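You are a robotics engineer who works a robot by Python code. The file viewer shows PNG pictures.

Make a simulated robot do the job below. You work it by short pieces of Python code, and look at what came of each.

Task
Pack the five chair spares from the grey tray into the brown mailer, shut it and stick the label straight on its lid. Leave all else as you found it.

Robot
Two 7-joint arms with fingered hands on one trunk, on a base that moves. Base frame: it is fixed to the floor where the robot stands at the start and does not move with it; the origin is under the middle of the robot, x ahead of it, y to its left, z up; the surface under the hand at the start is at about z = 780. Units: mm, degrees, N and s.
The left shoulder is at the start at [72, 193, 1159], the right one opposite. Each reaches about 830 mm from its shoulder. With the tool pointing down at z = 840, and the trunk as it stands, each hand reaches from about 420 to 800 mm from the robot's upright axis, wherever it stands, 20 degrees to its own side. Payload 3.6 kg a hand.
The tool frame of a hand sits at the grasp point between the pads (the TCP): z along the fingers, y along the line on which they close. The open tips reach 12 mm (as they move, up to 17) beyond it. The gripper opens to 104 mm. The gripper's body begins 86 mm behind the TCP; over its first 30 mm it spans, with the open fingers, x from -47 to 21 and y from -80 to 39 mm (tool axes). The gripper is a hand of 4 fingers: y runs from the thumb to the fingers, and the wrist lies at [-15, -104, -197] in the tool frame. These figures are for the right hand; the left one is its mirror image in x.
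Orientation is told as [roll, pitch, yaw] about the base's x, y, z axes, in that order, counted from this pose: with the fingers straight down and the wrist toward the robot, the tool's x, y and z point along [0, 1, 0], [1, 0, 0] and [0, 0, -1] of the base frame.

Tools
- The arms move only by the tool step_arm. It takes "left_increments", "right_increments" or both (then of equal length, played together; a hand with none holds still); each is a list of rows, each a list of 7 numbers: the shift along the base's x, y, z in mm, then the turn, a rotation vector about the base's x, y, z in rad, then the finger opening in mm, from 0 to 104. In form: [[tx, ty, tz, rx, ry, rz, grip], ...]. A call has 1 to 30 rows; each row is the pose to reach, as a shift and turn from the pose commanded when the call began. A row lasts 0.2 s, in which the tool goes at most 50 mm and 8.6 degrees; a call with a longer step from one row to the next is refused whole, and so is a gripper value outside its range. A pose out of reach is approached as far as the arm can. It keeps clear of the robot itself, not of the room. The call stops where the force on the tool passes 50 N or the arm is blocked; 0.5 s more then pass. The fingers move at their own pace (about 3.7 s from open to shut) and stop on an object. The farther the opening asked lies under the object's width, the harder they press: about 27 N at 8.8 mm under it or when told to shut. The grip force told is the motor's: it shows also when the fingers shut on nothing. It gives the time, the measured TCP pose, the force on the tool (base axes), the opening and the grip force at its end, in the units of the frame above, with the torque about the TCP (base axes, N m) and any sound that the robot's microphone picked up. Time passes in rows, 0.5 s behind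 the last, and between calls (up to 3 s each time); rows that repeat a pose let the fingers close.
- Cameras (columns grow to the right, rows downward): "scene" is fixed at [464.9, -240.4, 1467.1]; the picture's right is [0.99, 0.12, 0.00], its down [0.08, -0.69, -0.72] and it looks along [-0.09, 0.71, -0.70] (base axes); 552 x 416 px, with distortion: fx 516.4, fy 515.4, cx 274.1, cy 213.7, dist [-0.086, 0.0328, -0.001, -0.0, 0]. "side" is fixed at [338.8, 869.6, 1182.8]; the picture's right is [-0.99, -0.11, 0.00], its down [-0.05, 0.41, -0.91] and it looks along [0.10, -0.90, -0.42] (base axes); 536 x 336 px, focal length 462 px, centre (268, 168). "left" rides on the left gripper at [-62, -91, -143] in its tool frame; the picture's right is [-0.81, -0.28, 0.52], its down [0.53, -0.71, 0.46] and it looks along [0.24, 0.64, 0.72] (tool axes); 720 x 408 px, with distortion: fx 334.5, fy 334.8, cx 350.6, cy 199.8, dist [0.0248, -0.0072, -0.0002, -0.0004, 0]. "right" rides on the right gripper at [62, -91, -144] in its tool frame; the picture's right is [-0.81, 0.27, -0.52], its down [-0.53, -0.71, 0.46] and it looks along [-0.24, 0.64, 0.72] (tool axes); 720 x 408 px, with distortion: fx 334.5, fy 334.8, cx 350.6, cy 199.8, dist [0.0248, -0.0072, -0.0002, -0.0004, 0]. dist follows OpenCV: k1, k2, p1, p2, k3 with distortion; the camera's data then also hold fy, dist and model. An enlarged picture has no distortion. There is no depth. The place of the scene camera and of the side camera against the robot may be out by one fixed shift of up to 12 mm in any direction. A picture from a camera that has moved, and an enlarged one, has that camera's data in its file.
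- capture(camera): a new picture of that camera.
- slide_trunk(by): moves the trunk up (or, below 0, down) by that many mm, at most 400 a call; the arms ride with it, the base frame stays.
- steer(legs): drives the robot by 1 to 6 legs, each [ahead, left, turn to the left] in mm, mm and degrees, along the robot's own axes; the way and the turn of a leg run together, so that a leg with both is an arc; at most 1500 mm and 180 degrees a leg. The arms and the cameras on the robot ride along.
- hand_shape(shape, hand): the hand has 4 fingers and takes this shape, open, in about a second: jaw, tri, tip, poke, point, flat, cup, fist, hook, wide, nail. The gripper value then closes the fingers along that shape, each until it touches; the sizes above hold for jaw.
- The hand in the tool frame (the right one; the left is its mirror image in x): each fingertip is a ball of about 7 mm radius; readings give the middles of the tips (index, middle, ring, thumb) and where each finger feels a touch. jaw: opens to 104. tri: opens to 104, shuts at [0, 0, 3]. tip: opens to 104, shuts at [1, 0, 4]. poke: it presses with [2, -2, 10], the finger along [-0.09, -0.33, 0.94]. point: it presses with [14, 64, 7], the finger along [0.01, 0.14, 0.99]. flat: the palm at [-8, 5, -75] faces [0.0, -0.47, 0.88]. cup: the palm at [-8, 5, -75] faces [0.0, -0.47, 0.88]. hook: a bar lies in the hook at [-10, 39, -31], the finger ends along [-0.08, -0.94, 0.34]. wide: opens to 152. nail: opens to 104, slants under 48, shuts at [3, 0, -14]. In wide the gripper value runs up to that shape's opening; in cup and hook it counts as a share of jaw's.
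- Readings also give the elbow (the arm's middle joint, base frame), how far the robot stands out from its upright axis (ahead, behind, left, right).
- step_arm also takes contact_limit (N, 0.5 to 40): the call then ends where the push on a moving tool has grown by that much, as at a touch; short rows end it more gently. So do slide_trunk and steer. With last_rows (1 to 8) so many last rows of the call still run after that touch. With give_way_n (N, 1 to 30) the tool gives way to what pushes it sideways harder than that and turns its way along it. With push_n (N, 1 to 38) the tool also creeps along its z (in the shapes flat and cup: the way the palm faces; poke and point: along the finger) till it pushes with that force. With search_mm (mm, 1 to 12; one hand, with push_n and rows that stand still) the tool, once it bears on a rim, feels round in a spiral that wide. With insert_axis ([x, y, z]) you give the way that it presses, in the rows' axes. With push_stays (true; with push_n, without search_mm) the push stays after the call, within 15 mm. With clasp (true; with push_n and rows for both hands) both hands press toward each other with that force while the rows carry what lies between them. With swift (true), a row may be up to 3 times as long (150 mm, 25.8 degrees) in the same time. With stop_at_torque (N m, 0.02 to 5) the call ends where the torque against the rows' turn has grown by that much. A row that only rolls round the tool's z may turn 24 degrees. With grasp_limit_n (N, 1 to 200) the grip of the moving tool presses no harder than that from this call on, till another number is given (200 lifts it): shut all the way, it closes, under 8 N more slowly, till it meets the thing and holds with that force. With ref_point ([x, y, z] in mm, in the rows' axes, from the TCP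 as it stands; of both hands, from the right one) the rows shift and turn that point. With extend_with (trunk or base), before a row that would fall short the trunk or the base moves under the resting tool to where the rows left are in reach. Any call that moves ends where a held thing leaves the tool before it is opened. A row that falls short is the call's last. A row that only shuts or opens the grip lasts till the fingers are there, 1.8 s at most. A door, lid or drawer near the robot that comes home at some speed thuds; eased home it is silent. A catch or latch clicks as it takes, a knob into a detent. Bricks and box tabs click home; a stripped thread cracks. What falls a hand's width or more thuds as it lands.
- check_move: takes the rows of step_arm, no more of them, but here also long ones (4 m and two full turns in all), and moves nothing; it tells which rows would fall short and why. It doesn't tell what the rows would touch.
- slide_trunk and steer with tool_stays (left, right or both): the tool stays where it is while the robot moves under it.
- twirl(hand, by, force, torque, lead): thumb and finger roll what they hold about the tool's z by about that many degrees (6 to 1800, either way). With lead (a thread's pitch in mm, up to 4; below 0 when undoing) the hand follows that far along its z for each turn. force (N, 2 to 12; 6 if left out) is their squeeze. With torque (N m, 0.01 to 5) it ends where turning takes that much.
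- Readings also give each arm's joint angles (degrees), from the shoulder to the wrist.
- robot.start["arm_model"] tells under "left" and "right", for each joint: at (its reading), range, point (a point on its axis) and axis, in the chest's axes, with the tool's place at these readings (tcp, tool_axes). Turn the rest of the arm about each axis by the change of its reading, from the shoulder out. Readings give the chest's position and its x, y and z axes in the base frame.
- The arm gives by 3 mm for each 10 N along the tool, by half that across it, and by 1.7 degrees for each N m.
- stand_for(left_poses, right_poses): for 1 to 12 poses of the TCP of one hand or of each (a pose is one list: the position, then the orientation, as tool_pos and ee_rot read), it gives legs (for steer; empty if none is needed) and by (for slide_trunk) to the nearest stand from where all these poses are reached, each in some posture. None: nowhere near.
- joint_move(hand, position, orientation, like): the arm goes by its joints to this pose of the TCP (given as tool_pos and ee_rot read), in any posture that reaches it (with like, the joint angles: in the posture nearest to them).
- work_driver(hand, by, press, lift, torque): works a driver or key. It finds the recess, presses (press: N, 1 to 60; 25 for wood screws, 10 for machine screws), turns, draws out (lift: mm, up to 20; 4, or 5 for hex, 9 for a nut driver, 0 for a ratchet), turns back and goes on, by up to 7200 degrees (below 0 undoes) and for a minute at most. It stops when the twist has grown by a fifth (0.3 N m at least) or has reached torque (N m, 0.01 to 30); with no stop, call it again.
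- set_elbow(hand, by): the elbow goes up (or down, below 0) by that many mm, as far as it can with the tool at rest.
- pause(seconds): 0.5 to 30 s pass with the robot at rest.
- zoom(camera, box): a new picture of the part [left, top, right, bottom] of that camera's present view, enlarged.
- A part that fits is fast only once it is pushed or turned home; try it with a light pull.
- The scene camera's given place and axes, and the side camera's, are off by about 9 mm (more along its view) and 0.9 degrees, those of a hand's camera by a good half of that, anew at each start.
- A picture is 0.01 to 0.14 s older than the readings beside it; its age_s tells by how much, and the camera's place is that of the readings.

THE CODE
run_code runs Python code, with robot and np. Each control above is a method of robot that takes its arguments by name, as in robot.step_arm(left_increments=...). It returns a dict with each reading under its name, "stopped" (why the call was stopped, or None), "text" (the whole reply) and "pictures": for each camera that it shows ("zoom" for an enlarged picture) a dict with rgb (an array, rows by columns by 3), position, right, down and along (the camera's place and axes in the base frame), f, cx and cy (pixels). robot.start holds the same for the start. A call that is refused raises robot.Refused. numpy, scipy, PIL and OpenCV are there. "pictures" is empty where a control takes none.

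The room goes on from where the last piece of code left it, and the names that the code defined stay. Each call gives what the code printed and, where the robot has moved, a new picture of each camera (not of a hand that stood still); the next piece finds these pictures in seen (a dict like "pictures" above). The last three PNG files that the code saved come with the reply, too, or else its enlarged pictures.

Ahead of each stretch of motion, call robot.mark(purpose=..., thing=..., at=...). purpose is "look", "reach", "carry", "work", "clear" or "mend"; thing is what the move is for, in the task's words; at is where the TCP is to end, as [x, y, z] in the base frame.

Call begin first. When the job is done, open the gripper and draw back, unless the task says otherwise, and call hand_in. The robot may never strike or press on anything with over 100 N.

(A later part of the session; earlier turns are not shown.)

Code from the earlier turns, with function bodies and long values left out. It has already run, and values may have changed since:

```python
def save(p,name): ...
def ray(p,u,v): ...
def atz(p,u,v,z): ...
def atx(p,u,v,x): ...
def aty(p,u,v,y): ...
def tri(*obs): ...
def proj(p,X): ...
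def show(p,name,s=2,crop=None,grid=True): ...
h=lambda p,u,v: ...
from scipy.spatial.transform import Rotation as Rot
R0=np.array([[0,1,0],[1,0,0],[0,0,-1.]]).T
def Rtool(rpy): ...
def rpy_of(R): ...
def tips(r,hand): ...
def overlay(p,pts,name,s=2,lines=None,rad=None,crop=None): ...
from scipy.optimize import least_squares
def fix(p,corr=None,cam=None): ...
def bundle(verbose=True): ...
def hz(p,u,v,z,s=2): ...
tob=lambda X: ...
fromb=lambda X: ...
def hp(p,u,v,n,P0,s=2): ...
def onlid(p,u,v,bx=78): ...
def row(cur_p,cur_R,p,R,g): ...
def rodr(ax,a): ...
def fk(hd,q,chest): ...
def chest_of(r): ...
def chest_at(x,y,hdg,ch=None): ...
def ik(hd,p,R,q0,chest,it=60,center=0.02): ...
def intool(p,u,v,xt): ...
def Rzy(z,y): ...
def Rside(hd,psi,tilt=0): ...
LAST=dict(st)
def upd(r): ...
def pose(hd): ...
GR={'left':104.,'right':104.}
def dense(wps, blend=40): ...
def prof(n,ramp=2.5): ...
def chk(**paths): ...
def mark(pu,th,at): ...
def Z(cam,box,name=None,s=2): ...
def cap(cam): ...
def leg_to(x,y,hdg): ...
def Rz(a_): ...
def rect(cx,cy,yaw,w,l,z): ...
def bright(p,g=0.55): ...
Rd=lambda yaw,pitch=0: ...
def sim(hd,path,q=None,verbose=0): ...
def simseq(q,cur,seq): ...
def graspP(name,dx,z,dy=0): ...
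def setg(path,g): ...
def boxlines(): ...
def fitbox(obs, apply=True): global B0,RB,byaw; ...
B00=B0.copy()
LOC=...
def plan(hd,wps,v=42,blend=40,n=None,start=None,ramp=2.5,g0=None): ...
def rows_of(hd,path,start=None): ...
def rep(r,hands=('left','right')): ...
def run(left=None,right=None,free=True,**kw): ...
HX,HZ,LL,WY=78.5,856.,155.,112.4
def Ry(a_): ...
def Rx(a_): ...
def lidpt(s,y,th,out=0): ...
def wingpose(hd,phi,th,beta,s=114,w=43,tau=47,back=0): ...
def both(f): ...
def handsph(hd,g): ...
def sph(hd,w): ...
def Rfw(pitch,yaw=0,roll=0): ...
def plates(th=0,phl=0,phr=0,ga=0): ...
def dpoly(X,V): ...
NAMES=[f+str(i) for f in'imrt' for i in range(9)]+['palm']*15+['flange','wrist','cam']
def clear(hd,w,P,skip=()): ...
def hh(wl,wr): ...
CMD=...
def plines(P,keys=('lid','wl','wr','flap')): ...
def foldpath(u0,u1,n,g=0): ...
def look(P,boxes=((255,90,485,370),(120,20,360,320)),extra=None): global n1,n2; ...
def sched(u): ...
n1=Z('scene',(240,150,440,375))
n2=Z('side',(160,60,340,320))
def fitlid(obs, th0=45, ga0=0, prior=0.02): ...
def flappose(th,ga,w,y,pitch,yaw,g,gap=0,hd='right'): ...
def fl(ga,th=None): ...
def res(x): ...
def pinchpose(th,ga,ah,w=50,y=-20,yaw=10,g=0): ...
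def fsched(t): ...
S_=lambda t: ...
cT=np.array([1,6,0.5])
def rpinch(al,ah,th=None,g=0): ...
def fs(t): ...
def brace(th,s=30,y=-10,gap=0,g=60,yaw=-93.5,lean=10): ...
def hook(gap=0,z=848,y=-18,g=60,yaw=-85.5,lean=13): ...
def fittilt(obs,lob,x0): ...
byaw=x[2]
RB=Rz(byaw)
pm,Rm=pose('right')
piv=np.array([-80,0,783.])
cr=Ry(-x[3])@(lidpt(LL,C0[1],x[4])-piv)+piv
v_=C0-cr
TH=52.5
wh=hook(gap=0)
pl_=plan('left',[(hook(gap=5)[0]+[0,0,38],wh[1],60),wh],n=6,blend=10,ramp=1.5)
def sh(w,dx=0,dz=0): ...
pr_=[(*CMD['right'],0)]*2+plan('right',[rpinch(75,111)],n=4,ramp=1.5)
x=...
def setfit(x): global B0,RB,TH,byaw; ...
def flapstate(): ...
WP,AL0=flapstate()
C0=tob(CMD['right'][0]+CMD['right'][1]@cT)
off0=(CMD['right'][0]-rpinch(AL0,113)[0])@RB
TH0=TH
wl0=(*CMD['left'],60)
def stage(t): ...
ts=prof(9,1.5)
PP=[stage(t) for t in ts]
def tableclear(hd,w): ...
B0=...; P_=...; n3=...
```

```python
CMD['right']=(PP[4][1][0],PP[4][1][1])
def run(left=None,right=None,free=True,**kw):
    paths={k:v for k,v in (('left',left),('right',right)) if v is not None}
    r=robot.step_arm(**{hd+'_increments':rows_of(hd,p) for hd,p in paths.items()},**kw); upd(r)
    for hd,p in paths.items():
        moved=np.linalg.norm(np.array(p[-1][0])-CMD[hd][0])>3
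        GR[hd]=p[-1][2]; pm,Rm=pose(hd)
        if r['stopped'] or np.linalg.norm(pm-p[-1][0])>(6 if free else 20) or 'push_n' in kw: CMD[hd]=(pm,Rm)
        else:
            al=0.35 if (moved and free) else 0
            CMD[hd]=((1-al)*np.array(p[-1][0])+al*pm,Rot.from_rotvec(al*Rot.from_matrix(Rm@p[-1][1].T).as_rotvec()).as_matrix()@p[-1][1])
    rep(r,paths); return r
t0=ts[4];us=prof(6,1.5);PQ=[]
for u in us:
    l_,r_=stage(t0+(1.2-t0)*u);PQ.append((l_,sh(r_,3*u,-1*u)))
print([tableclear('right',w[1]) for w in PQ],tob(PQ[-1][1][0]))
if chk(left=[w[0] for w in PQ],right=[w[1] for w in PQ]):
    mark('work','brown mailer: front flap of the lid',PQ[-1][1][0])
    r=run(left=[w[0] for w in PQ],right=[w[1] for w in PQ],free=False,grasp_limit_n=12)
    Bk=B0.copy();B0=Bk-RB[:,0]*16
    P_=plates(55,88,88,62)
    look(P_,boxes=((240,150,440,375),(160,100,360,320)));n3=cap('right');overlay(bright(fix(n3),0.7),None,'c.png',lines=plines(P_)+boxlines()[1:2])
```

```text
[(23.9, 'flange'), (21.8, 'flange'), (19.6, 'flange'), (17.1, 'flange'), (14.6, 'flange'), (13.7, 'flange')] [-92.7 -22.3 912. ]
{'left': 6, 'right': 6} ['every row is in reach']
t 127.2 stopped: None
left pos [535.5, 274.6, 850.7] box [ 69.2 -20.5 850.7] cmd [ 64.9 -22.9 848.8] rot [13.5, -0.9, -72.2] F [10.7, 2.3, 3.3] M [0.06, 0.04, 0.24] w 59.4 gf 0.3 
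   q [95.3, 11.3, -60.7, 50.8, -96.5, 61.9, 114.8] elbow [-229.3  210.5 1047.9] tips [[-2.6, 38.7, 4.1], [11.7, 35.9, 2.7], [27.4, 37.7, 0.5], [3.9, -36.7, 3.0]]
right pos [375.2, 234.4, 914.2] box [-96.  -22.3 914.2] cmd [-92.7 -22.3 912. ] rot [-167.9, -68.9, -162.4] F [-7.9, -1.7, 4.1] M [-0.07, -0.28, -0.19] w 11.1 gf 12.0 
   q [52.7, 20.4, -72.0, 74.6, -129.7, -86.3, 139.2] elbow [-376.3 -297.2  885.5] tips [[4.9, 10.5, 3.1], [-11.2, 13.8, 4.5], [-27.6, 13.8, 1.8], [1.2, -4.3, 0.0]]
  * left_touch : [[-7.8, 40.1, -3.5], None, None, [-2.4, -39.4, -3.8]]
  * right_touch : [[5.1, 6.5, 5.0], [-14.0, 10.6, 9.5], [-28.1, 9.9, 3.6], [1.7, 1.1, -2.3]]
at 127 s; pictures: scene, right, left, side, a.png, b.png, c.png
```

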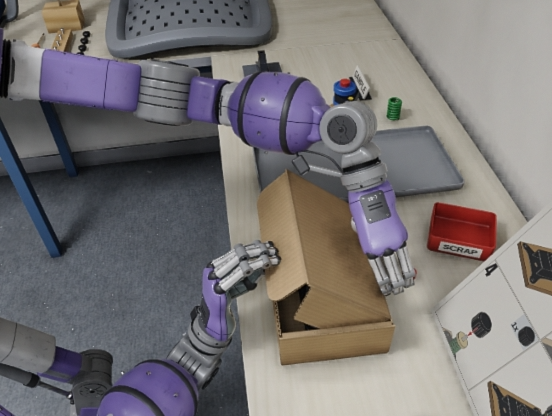

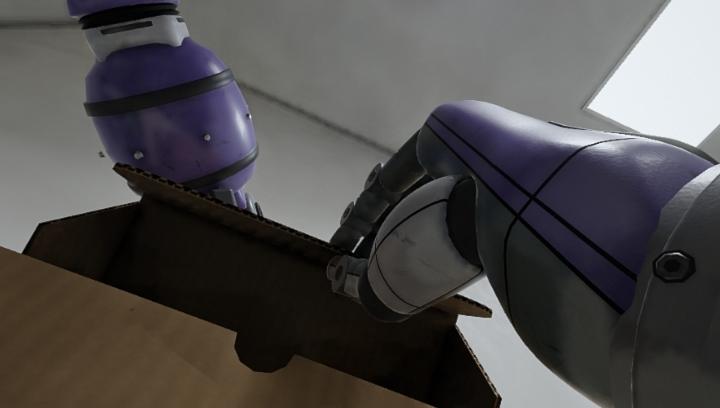

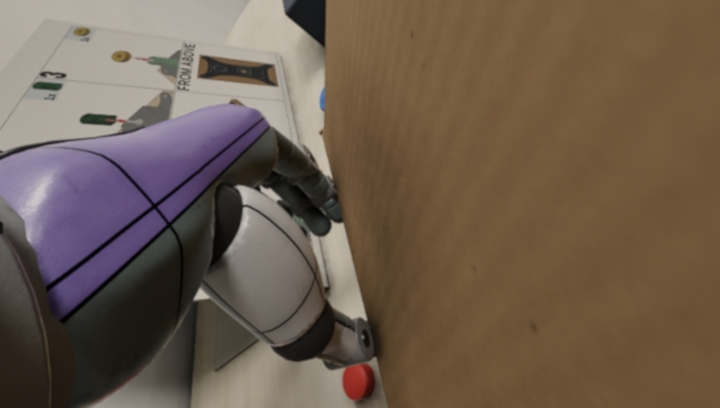

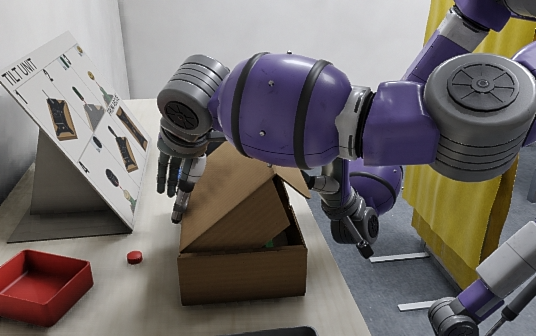

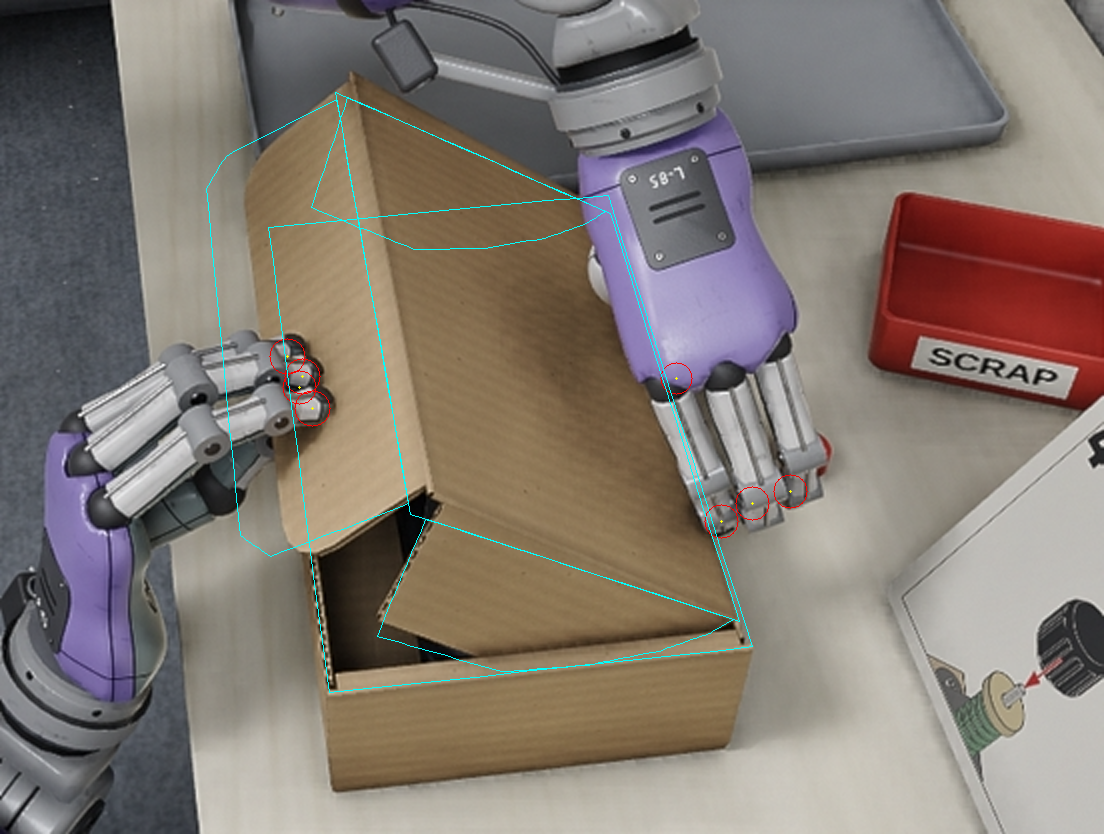

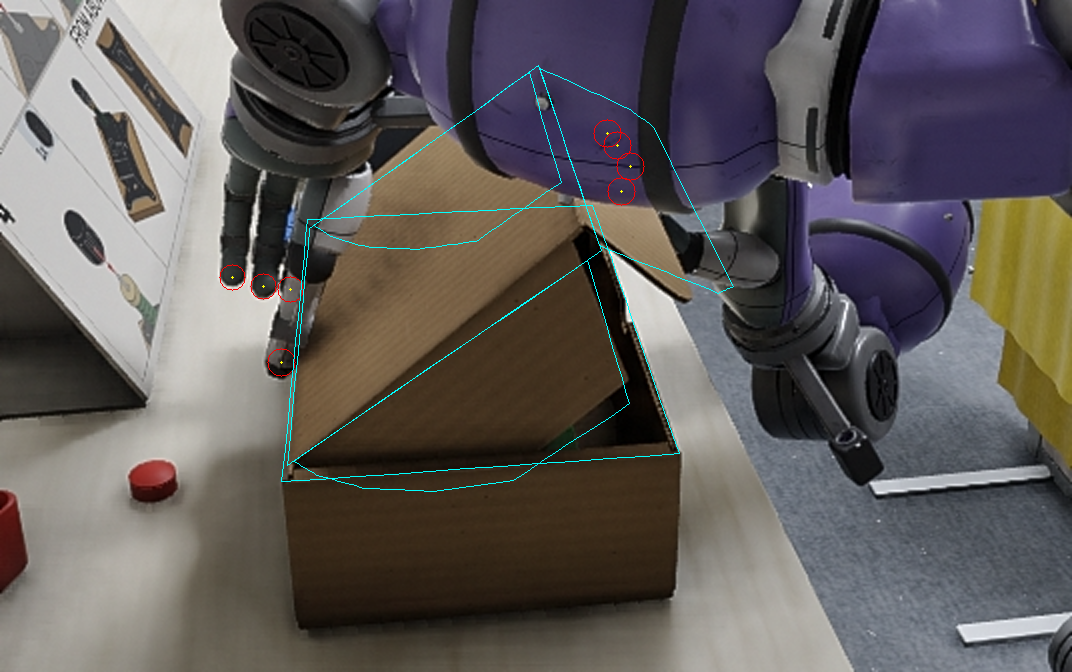

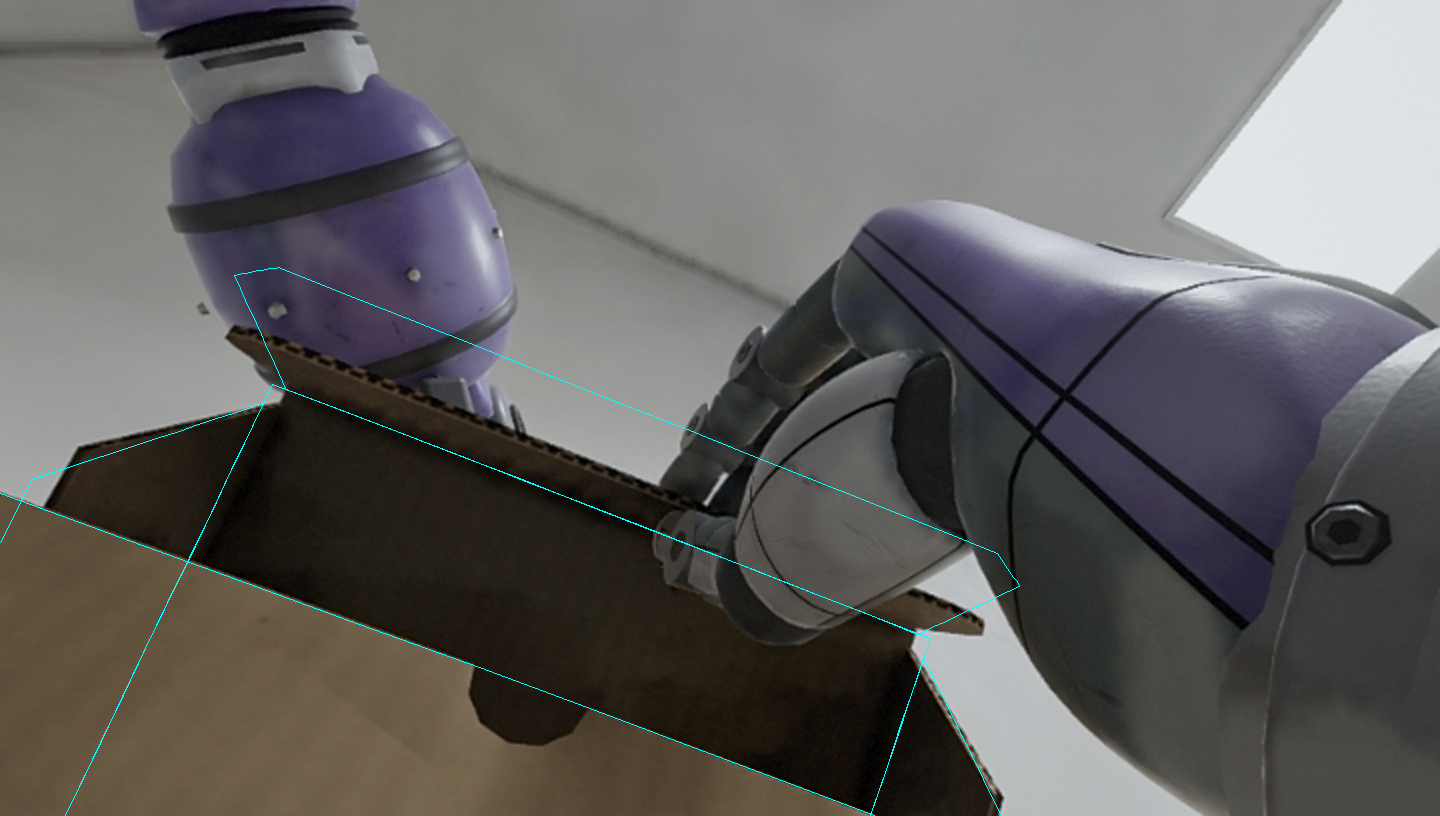

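```python
x=fittilt([(LOC['FRt'],h(n1,328,692)),(LOC['FRb'],h(n1,334,791)),(LOC['BRb'],h(n1,726,748)),(LOC['BRt'],h(n1,752,646)),(LOC['BLt'],h(n2,281,481)),(LOC['FLb'],h(n2,674,598)),(LOC['FLt'],h(n2,680,452)),(LOC['BLb'],h(n2,296,627))],[(WY,h(n1,352,73)),(-WY,h(n1,430,494)),(WY,h(n2,583,226))],[B0[0],B0[1],byaw,0,55])
setfit(x)
pm,Rm=pose('right');cr=lidpt(LL,0,TH)
for nm,t_ in zip('imrt',LAST['right_touch']):
    X=tob(pm+Rm@np.array(t_));v_=X-cr;print(nm,X,np.hypot(v_[0],v_[2]).round(1),np.degrees(np.arctan2(-v_[0],v_[2])).round(1))
def edgefit(p,uv,th):
    q=fix(p);best=[]
    for ga in np.arange(40,125,0.25):
        A,B=[proj(q,fromb(lidpt(LL,y,th)+Ry(-th-ga)@np.array([0,0,66.])))[0] for y in(-60,60)]
        dd=(B-A)/np.linalg.norm(B-A);best.append((sum((dd[0]*((v+.5)/2-.5-A[1])-dd[1]*((u+.5)/2-.5-A[0]))**2 for u,v in uv),ga))
    return min(best)
print('edge',edgefit(n3,[(300,350),(500,430),(650,488)],TH))
GA=edgefit(n3,[(300,350),(500,430),(650,488)],TH)[1]
Rf=Ry(-TH-GA);tp=(tob(tips(LAST,'right'))-cr)@Rf;print('tips in flap frame (out,y,w)',tp)
def push(th,ga,w,ah,g,yaw,pre=0,y=-33):
    R=Ry(-ah)@R0@Ry(yaw);Rf=Ry(-th-ga);n=Rf[:,0]
    C=lidpt(LL,y,th)+Rf@np.array([0,0,w]);S=handsph('right',g);Xs=S[:,:3]@R.T;idx=[0,1,2,3,9,10,11,12,18,19,20,21]
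    p=C-Xs[9];dmin=((p+Xs[idx]-C)@n-S[idx,3]-1.5).min()
    return fromb(p-n*(pre+dmin)),RB@R,g
w_=push(TH,GA,tp[1,2],111,12,16);print('cmd now rel. to model',(tob(CMD['right'][0])-tob(w_[0]))@Rf,np.degrees(Rot.from_matrix(w_[1].T@CMD['right'][1]).as_rotvec()))
```

```text
[447.9 274.9  13.5   0.2  50.3] [-0.1 -0.6 -0.3  0.5 -0.1  0.1  0.3  0.2  1.   0.1 -1.3 -0.6 -0.2  0.7
  0.3 -0.3 -0.5 -0.4  0.5 -0.3  0.   0.6]
from start [-11.2   1.1   0. ]
i [-79.4 -16.3 921.6] 50.9 130.8
m [-71.8 -33.5 928.5] 40.7 130.5
r [-73.1 -48.6 926.8] 42.8 131.1
t [-83.1 -21.4 914.3] 58.6 133.9
edge (np.float64(0.4939033044559575), np.float64(81.25))
tips in flap frame (out,y,w) [[  5.1 -17.1  51.2]
 [  5.8 -32.3  44.8]
 [  4.7 -48.8  43.1]
 [ -8.2 -21.1  58.3]]
cmd now rel. to model [-8.4  1.2 -0.2] [ 0.1 -0.1  2. ]
at 127 s; pictures: none, as the robot has not moved
```

```python
ts=np.linspace(0,1,9)[1:]
def st1(t):
    tr=np.clip((t-0.125)/0.875,0,1)
    return (TH+3*tr,GA+3*tr,44.8-3*tr,111-41*tr,16+24*tr,16-7*tr,8.4-1.4*min(1,4*t))
pa=[push(*st1(t),y=-32) for t in ts]
def thumbclear(w,P):
    X,rr=sph('right',w);return [round(float((dpoly(X[27:],P[k])-rr[27:]-1.5).min()),1) for k in('flap','front')]
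print([thumbclear(push(*st1(t)[:6],3),plates(st1(t)[0],88,88,st1(t)[1])) for t in ts],[tableclear('right',w)[0] for w in pa])
if chk(right=pa):
    mark('work','brown mailer: front flap of the lid',pa[-1][0])
    r=run(right=pa,free=False);rep(r,['left'])
    P_=plates(TH+3,88,88,GA+3)
    look(P_,boxes=((240,150,440,375),(220,140,360,280)));n3=cap('right');overlay(bright(fix(n3),0.7),None,'c.png',lines=plines(P_)+boxlines()[1:2])
```

```text
[[11.8, 13.6], [13.1, 15.6], [13.8, 16.1], [14.5, 16.3], [15.4, 15.5], [16.7, 13.6], [18.4, 14.0], [20.7, 16.7]] [12.6, 28.2, 43.0, 57.6, 72.1, 75.3, 79.2, 79.5]
{'right': 8} ['every row is in reach']
t 129.3 stopped: None
right pos [362.9, 232.7, 898.5] box [-92.5 -21.1 898.5] cmd [-89.9 -21.8 896. ] rot [8.4, -70.4, 14.4] F [-3.7, 1.4, 4.5] M [-0.05, -0.19, -0.02] w 42.1 gf 0.2 
   q [37.3, 25.9, -61.8, 113.5, -88.6, -58.5, 99.2] elbow [-434.2 -329.8  872.1] tips [[5.8, 26.7, 4.1], [-10.7, 29.9, 3.5], [-28.5, 28.0, -0.1], [0.2, -27.8, 3.4]]
  * left_touch : [[-9.0, 40.0, -4.6], None, None, [-3.3, -39.1, -5.0]]
  * right_touch : [None, [-14.4, 29.0, 11.1], None, None]
t 129.3 stopped: None
left pos [533.6, 273.0, 851.7] box [ 82.8 -21.8 851.7] cmd [ 80.7 -23.1 848.8] rot [13.2, -1.0, -72.6] F [7.6, 0.8, 4.6] M [0.0, 0.05, 0.07] w 59.4 gf 0.8 
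   q [95.1, 11.4, -60.7, 51.0, -96.4, 62.0, 114.7] elbow [-216.2  212.1 1047.5] tips [[-3.7, 36.9, 4.2], [11.7, 35.9, 2.7], [27.4, 37.7, 0.5], [2.9, -36.6, 2.8]]
  * left_touch : [[-9.0, 40.0, -4.6], None, None, [-3.3, -39.1, -5.0]]
  * right_touch : [None, [-14.4, 29.0, 11.1], None, None]
at 129 s; pictures: scene, right, side, a.png, b.png, c.png
```

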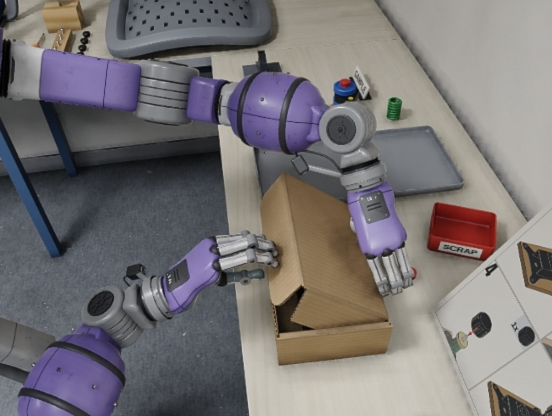

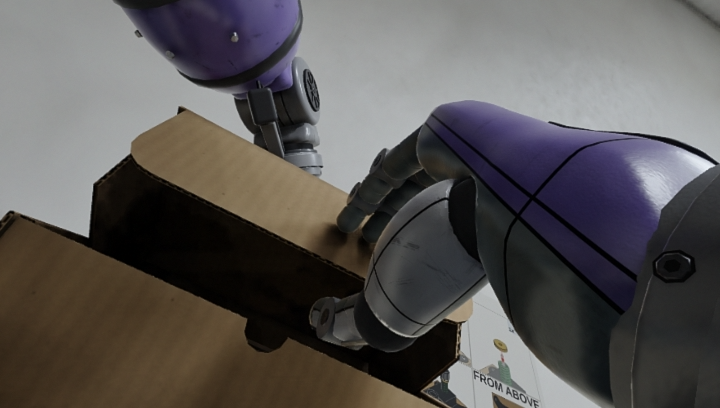

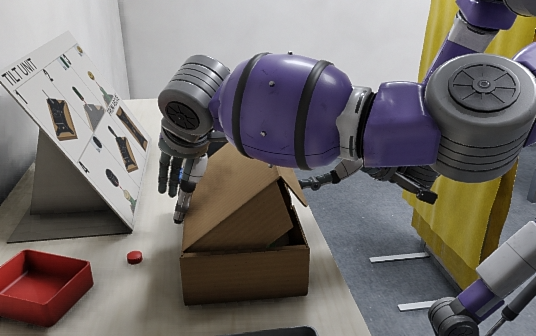

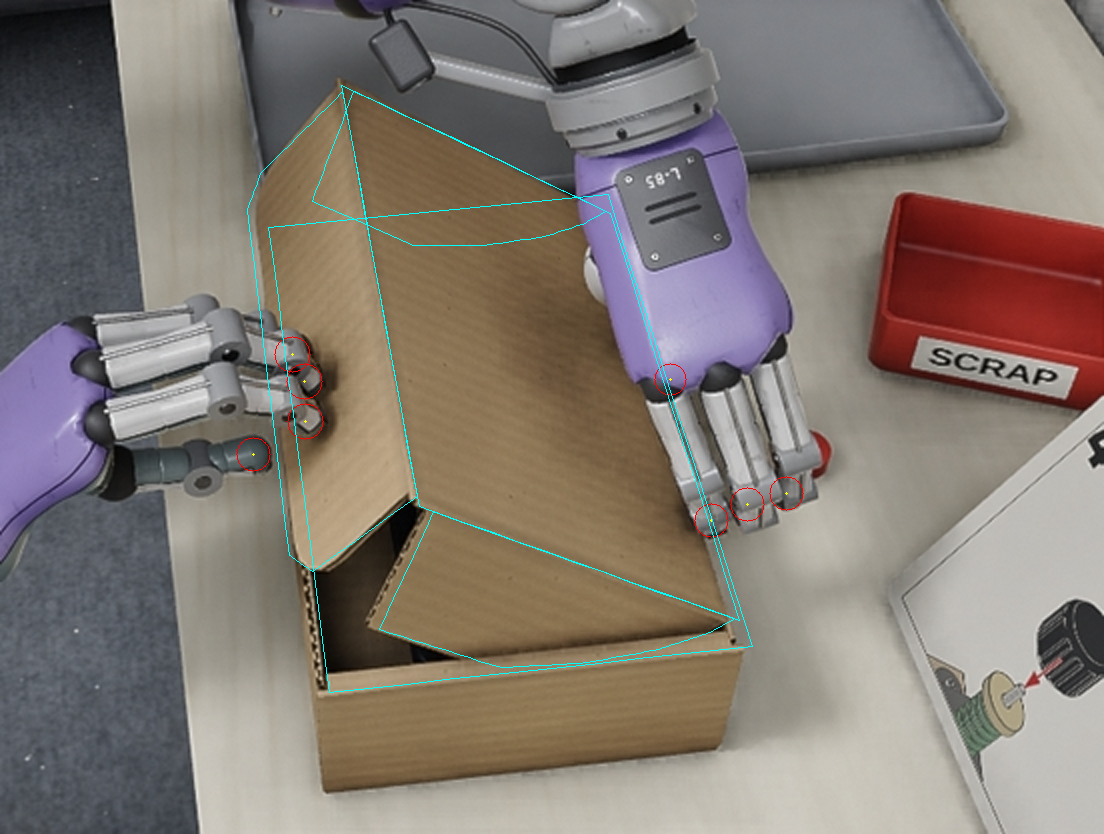

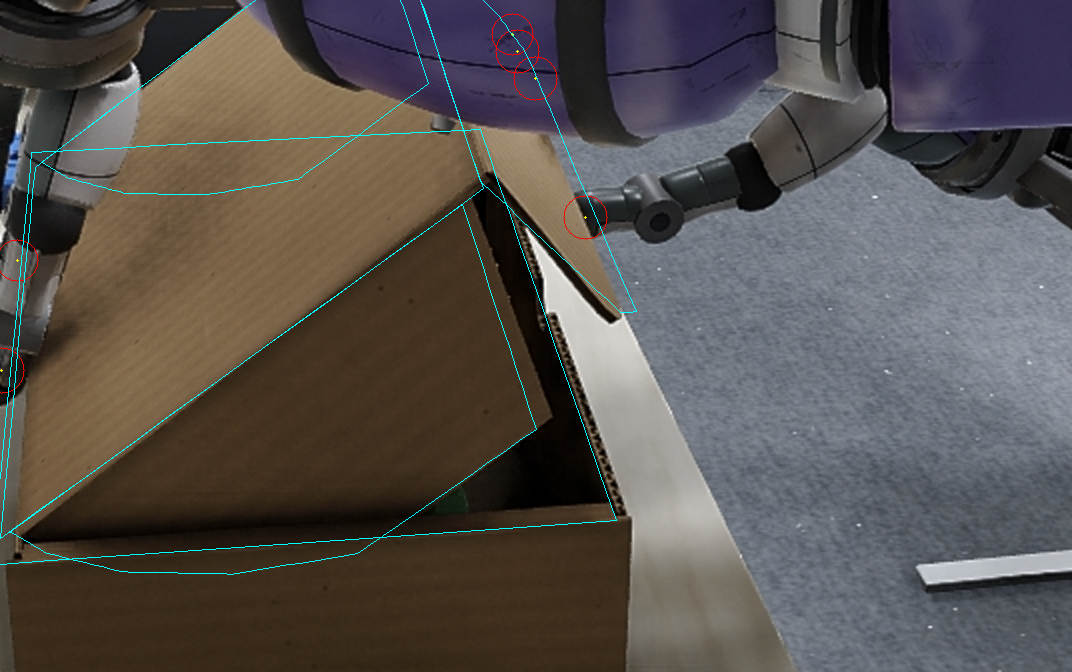

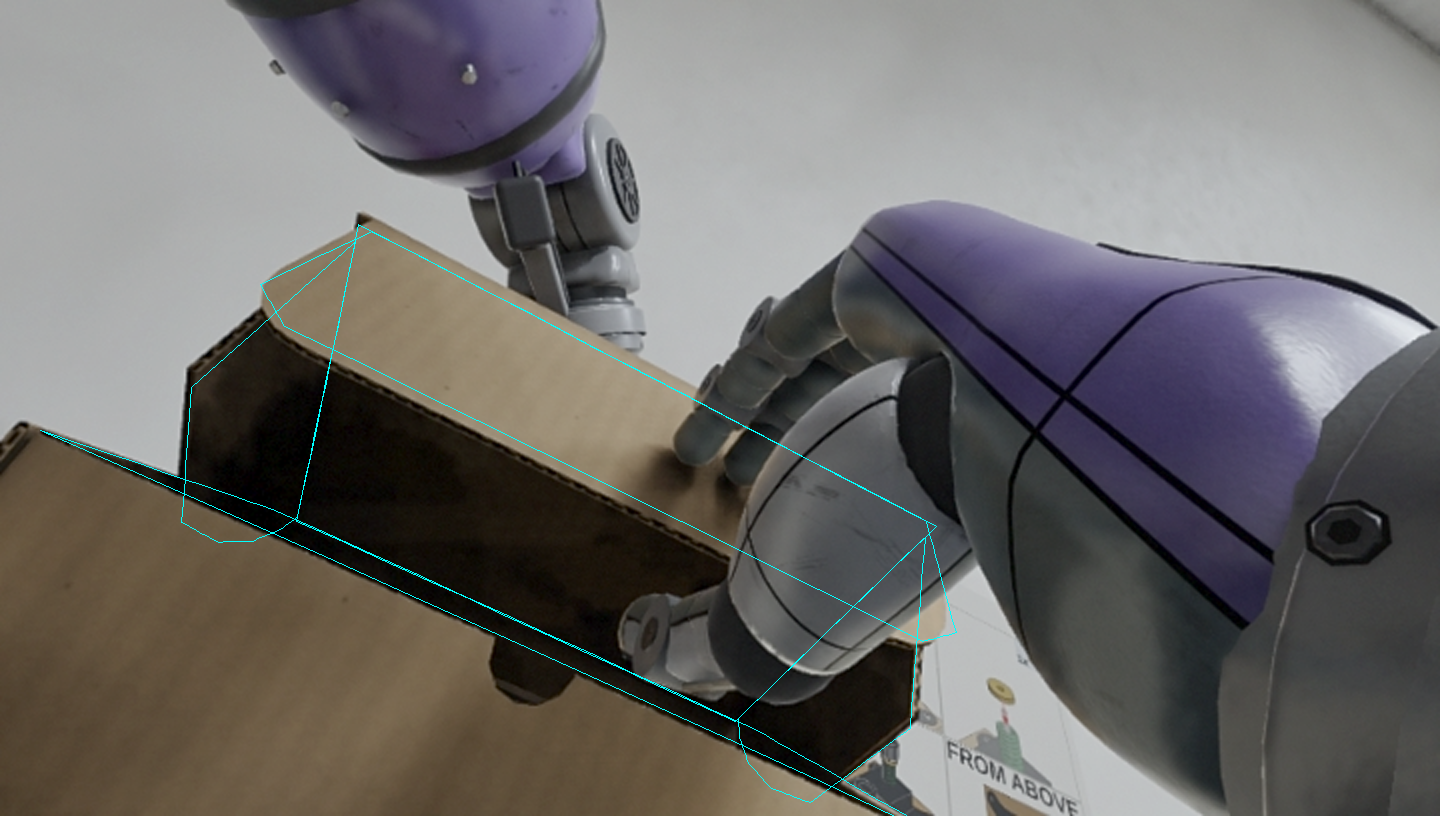

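```python
P=plates(51.5,87,87,92)
look(P,boxes=((240,150,440,375),(160,100,360,320)))
n3=cap('right'); overlay(fix(n3),np.vstack([tips(LAST,'left'),tips(LAST,'right')]),'c.png',lines=plines(P)+boxlines()[1:2],rad=7)
print(LOC)
```

```text
{'FRt': array([ -80.1, -123.5,  856.4]), 'FRb': array([ -80. , -124.7,  783. ]), 'BRb': array([  79.1, -125.1,  783. ]), 'FLt': array([-80.1, 124.5, 856.4]), 'BLt': array([ 79.3, 125.1, 856.4]), 'BRt': array([  80.3, -125. ,  856.4]), 'FLb': array([-79.3, 124.3, 783. ]), 'BLb': array([ 79.5, 124.5, 783. ])}
at 129 s; pictures: a.png, b.png, c.png
```

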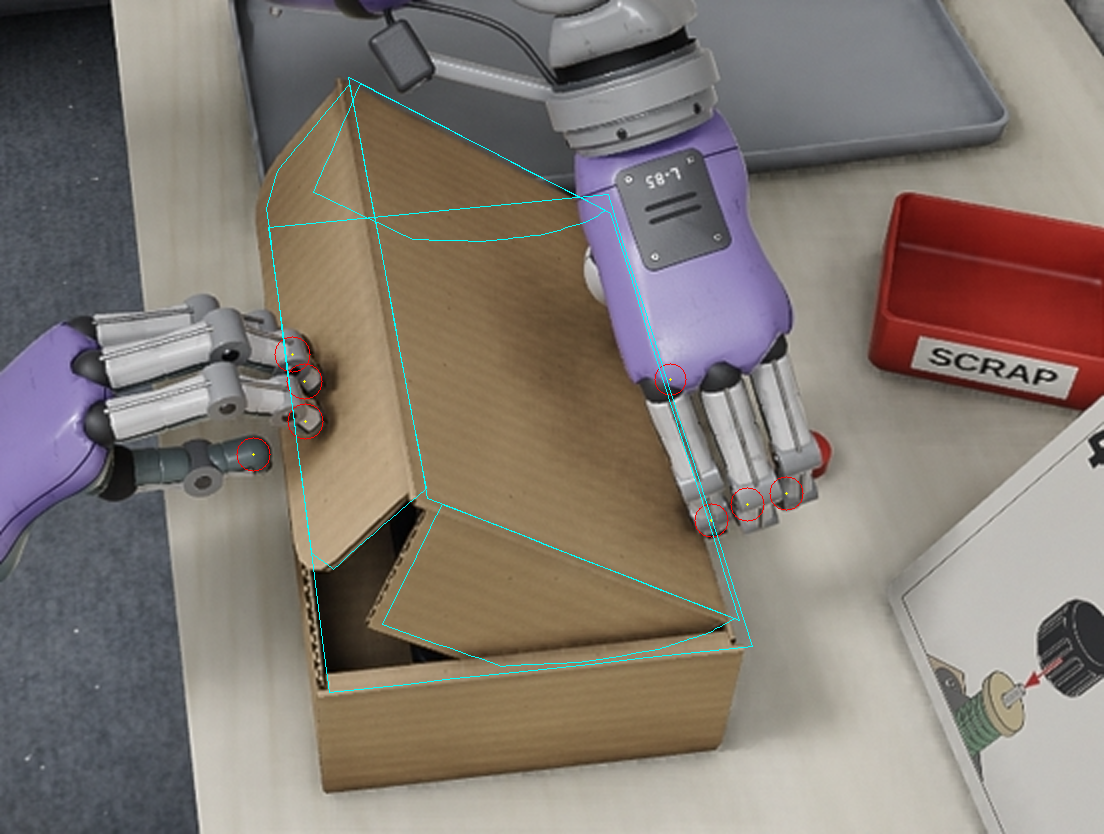

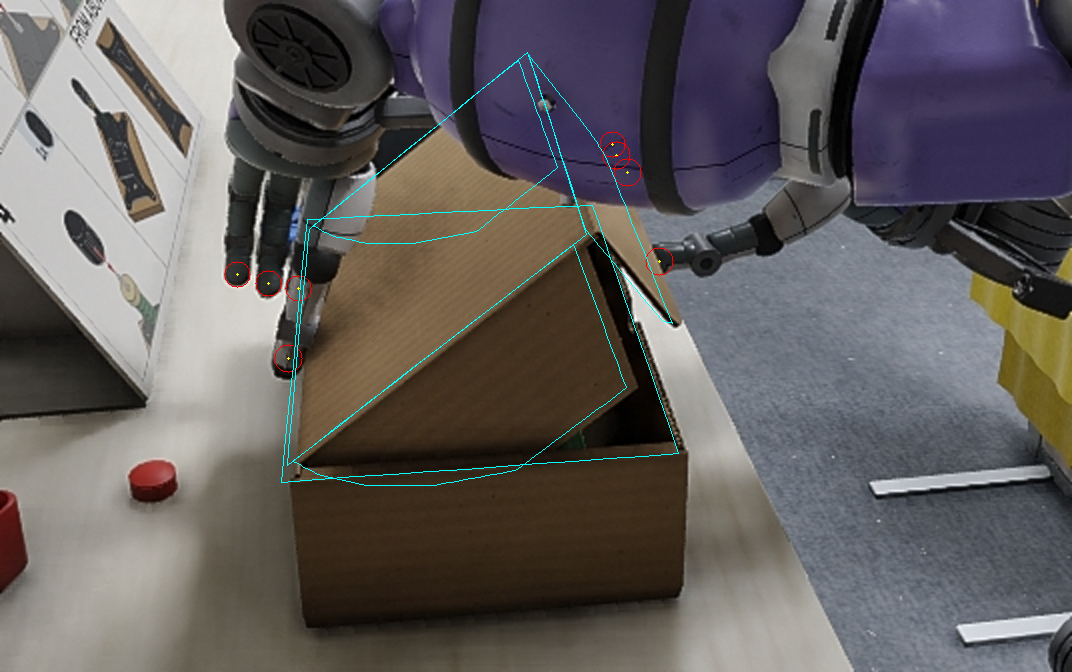

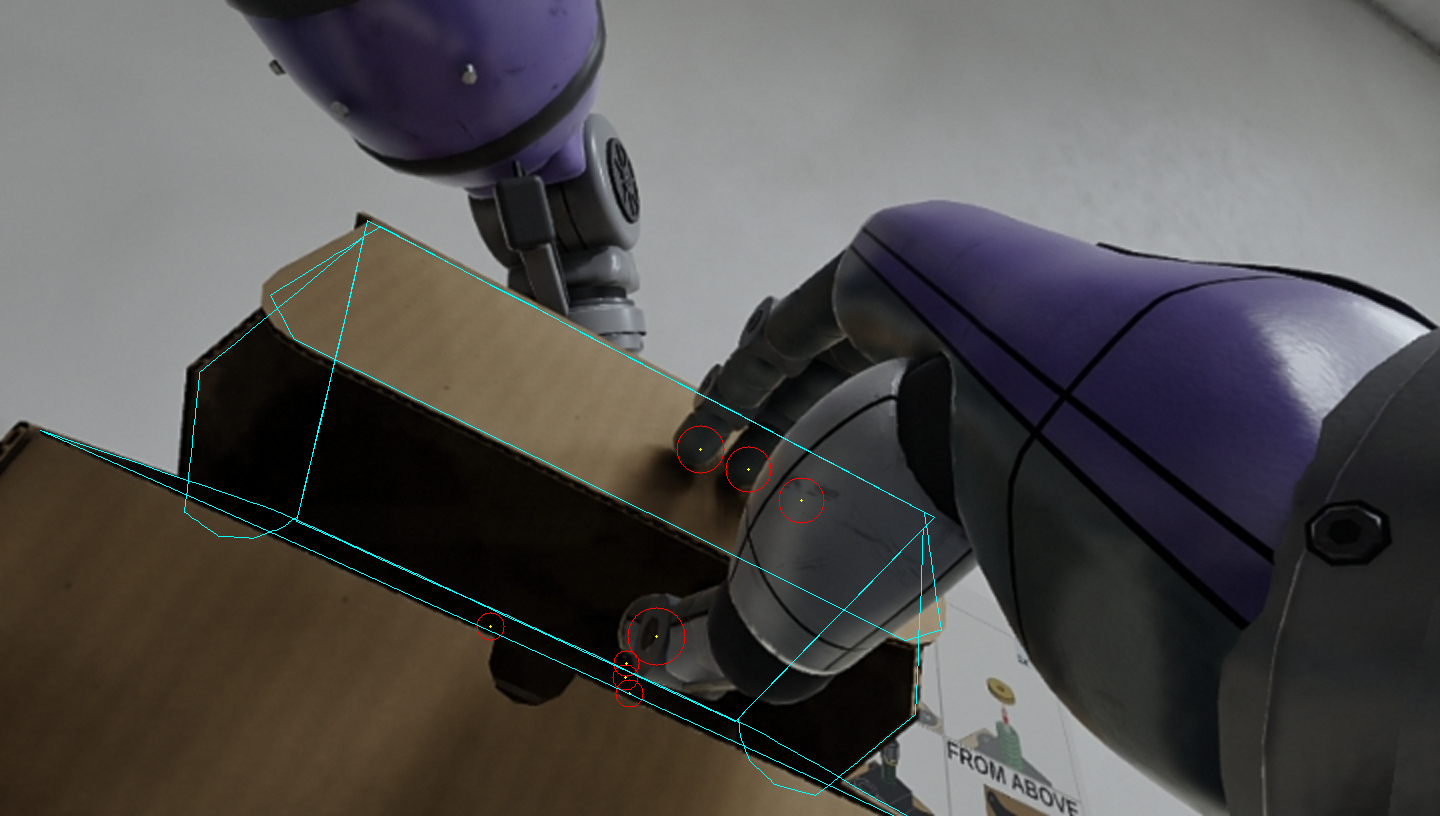

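```python
obs=[(LOC['FRt'],h(n1,318,692)),(LOC['FRb'],h(n1,325,793)),(LOC['BRb'],h(n1,718,750)),(LOC['BRt'],h(n1,743,648)),
     (LOC['FLt'],h(n2,687,452)),(LOC['BLt'],h(n2,289,481)),(LOC['FLb'],h(n2,682,596)),(LOC['BLb'],h(n2,305,627))]
x=fittilt(obs,[(WY,h(n1,340,80)),(-WY,h(n1,413,499)),(WY,h(n2,596,232))],[B0[0],B0[1],byaw,0,51])
setfit(x)
print(edgefit(n3,[(350,375),(500,447),(700,548)],TH))
for hd in('left','right'): print(hd,tob(pose(hd)[0]),tob(CMD[hd][0]),[tob(t) for t in tips(LAST,hd)])
for th,ga in [(TH,91),(56,92),(60,95),(61,99),(62,103),(63,106),(65,106),(67,105),(69,104),(72,103),(75,100)]:
    t=lidpt(LL,0,th)+Ry(-th-ga)@np.array([0,0,66.]);print(th,ga,'crease',lidpt(LL,0,th),'tip',t)
```

```text
[444.5 274.   13.4   0.1  51.7] [ 0.2 -0.2 -0.3  0.1 -0.5  0.1  0.2  0.2  0.1  0.5  1.1  0.1 -1.5 -0.
  0.  -0.4 -0.5 -0.7  0.8  0.3  0.1  0.6]
from start [-14.7   1.    0. ]
(np.float64(0.8216931023653407), np.float64(94.75))
left [ 86.4 -21.6 851.7] [ 84.3 -22.9 848.8] [array([ 86.3, -58.7, 847.4]), array([100.9, -56.6, 852.4]), array([115.7, -57.3, 858.1]), array([ 87.3,  15.1, 849. ])]
right [-89.  -21.2 898.5] [-86.4 -21.8 896. ] [array([-77.1, -14.6, 922.6]), array([-74.1, -31. , 925. ]), array([-75.3, -49.1, 923.5]), array([-95.2, -20.6, 871.2])]
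51.65076245832197 91 crease [-43.1   0.  952.2] tip [-83.1   0.  899.7]
56 92 crease [-50.    0.  942.7] tip [-85.    0.  886.7]
60 95 crease [-55.7   0.  933.5] tip [-83.6   0.  873.7]
61 99 crease [-57.1   0.  931.1] tip [-79.6   0.  869.1]
62 103 crease [-58.4   0.  928.8] tip [-75.4   0.  865. ]
63 106 crease [-59.6   0.  926.4] tip [-72.2   0.  861.6]
65 106 crease [-62.    0.  921.5] tip [-72.3   0.  856.3]
67 105 crease [-64.2   0.  916.6] tip [-73.4   0.  851.2]
69 104 crease [-66.2   0.  911.5] tip [-74.2   0.  846. ]
72 103 crease [-68.9   0.  903.9] tip [-74.7   0.  838.1]
75 100 crease [-71.2   0.  896.1] tip [-77.    0.  830.4]
at 129 s; pictures: none, as the robot has not moved
```

```python
GA=93
def wof(hd='right',th=None,ga=None):
    th=TH if th is None else th;ga=GA if ga is None else ga
    Rf=Ry(-th-ga)
    return [(Rf.T@(tob(t)-lidpt(LL,0,th))).round(1) for t in tips(LAST,hd)]
print(wof())
for pre in(0,3,5,7):
  for w in (38,40,42):
    print(pre,w,tob(push(TH,GA,w,70,40,9,pre=pre,y=-32)[0]))
print('meas',tob(pose('right')[0]),'cmd',tob(CMD['right'][0]), rpy_of(pose('right')[1]), rpy_of(CMD['right'][1]))
for th,ga,w,ah,g,yaw in [(51.7,93,41,70,40,9),(56,96,41,68,40,8.5),(60,101,41,66,40,8),(62,106,41,64,40,7.5),(65,107,41,62,40,7),(69,106,41,62,40,7),(69,106,41,62,45,7),(69,106,41,55,40,7),(71,105,41,55,40,7)]:
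    wv=push(th,ga,w,ah,g,yaw,0,-32);P=plates(th,87,87,ga)
    print((th,ga,w,ah,g),tob(wv[0]),clear('right',wv,P,skip=('flap',)),thumbclear(wv,P), 'angle fingers vs flap', th+ga-ah)
```

```text
[array([ 10.7, -14.6,  43.8]), array([  9.6, -31. ,  40.1]), array([  9.7, -49.1,  42. ]), array([ -4.3, -20.6,  96.2])]
0 38 [-86.8 -21.8 903.3]
0 40 [-88.  -21.8 901.7]
0 42 [-89.1 -21.8 900.1]
3 38 [-84.4 -21.8 901.6]
3 40 [-85.5 -21.8 900. ]
3 42 [-86.7 -21.8 898.3]
5 38 [-82.7 -21.8 900.4]
5 40 [-83.9 -21.8 898.8]
5 42 [-85.  -21.8 897.2]
7 38 [-81.1 -21.8 899.3]
7 40 [-82.3 -21.8 897.7]
7 42 [-83.4 -21.8 896. ]
meas [-89.  -21.2 898.5] cmd [-86.4 -21.8 896. ] [  8.4 -70.4  14.4] [  9.  -70.   13.5]
(51.7, 93, 41, 70, 40) [-88.6 -21.8 900.8] [(14.8, 'front', 't0'), (30.0, 'lid', 'm2')] [19.3, 14.8] angle fingers vs flap 74.69999999999999
(56, 96, 41, 68, 40) [-92.3 -21.7 888.1] [(12.7, 'front', 't0'), (26.9, 'lid', 'm3')] [20.9, 12.7] angle fingers vs flap 84
(60, 101, 41, 66, 40) [-93.4 -21.7 875.6] [(14.1, 'front', 't0'), (23.2, 'lid', 'm3')] [24.1, 14.1] angle fingers vs flap 95
(62, 106, 41, 64, 40) [-92.2 -21.6 869. ] [(13.8, 'front', 't0'), (20.3, 'lid', 'm3')] [27.5, 13.8] angle fingers vs flap 104
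(65, 107, 41, 62, 40) [-93.8 -21.6 861.2] [(16.3, 'front', 't0'), (18.4, 'lid', 'm3')] [30.0, 16.3] angle fingers vs flap 110
(69, 106, 41, 62, 40) [-95.9 -21.6 850.5] [(7.5, 'front', 'm0'), (17.3, 'lid', 'm4')] [31.3, 18.4] angle fingers vs flap 113
(69, 106, 41, 62, 45) [-97.1 -21.6 848.3] [(7.5, 'front', 'm0'), (17.5, 'lid', 'm3')] [35.7, 20.8] angle fingers vs flap 113
(69, 106, 41, 55, 40) [-98.3 -21.6 852.8] [(7.5, 'front', 'm0'), (13.9, 'lid', 'm4')] [34.5, 24.0] angle fingers vs flap 120
(71, 105, 41, 55, 40) [-99.5 -21.6 847.5] [(2.3, 'front', 'm0'), (13.4, 'lid', 'm4')] [34.9, 25.2] angle fingers vs flap 121
at 129 s; pictures: none, as the robot has not moved
```

```python
ks=np.array([[51.7,94,43,70,40,9,4],[62.5,97,42,65,40,8,4.5]])
path=[]
for s in prof(7,2):
    k=ks[0]+s*(ks[1]-ks[0]);path.append(push(k[0],k[1],k[2],k[3],40,k[5],k[6],-32))
print(chk(right=path))
mark('work','mailer lid and its tuck flap',path[-1][0])
r=run(right=path,free=False)
for hd in('left','right'): print(hd,tob(pose(hd)[0]),tob(CMD[hd][0]))
P=plates(62,87,87,97)
look(P,boxes=((240,150,440,375),(160,100,360,320)))
n3=cap('right'); overlay(fix(n3),np.vstack([tips(LAST,'left'),tips(LAST,'right')]),'c.png',lines=plines(P)+boxlines()[1:2],rad=7)
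```

```text
{'right': 7} ['every row is in reach']
True
t 131.2 stopped: None
right pos [356.3, 230.1, 871.0] box [-96.  -22.2 871. ] cmd [-94.1 -21.7 868. ] rot [7.4, -65.3, 14.0] F [-4.4, -0.5, 2.6] M [0.0, -0.12, -0.07] w 40.5 gf 0.1 
   q [35.0, 24.8, -61.3, 112.7, -85.3, -58.9, 96.8] elbow [-440.1 -324.8  867.1] tips [[5.8, 26.7, 4.1], [-10.9, 27.2, 2.9], [-28.5, 28.0, -0.1], [0.2, -27.8, 3.4]]
  * left_touch : [[-9.1, 39.4, -4.8], None, None, [-3.4, -38.9, -5.4]]
  * right_touch : [None, [-15.1, 24.9, 10.9], None, None]
left [ 86.4 -21.6 851.7] [ 84.3 -22.9 848.8]
right [-96.  -22.2 871. ] [-94.1 -21.7 868. ]
at 131 s; pictures: scene, right, side, a.png, b.png, c.png
```

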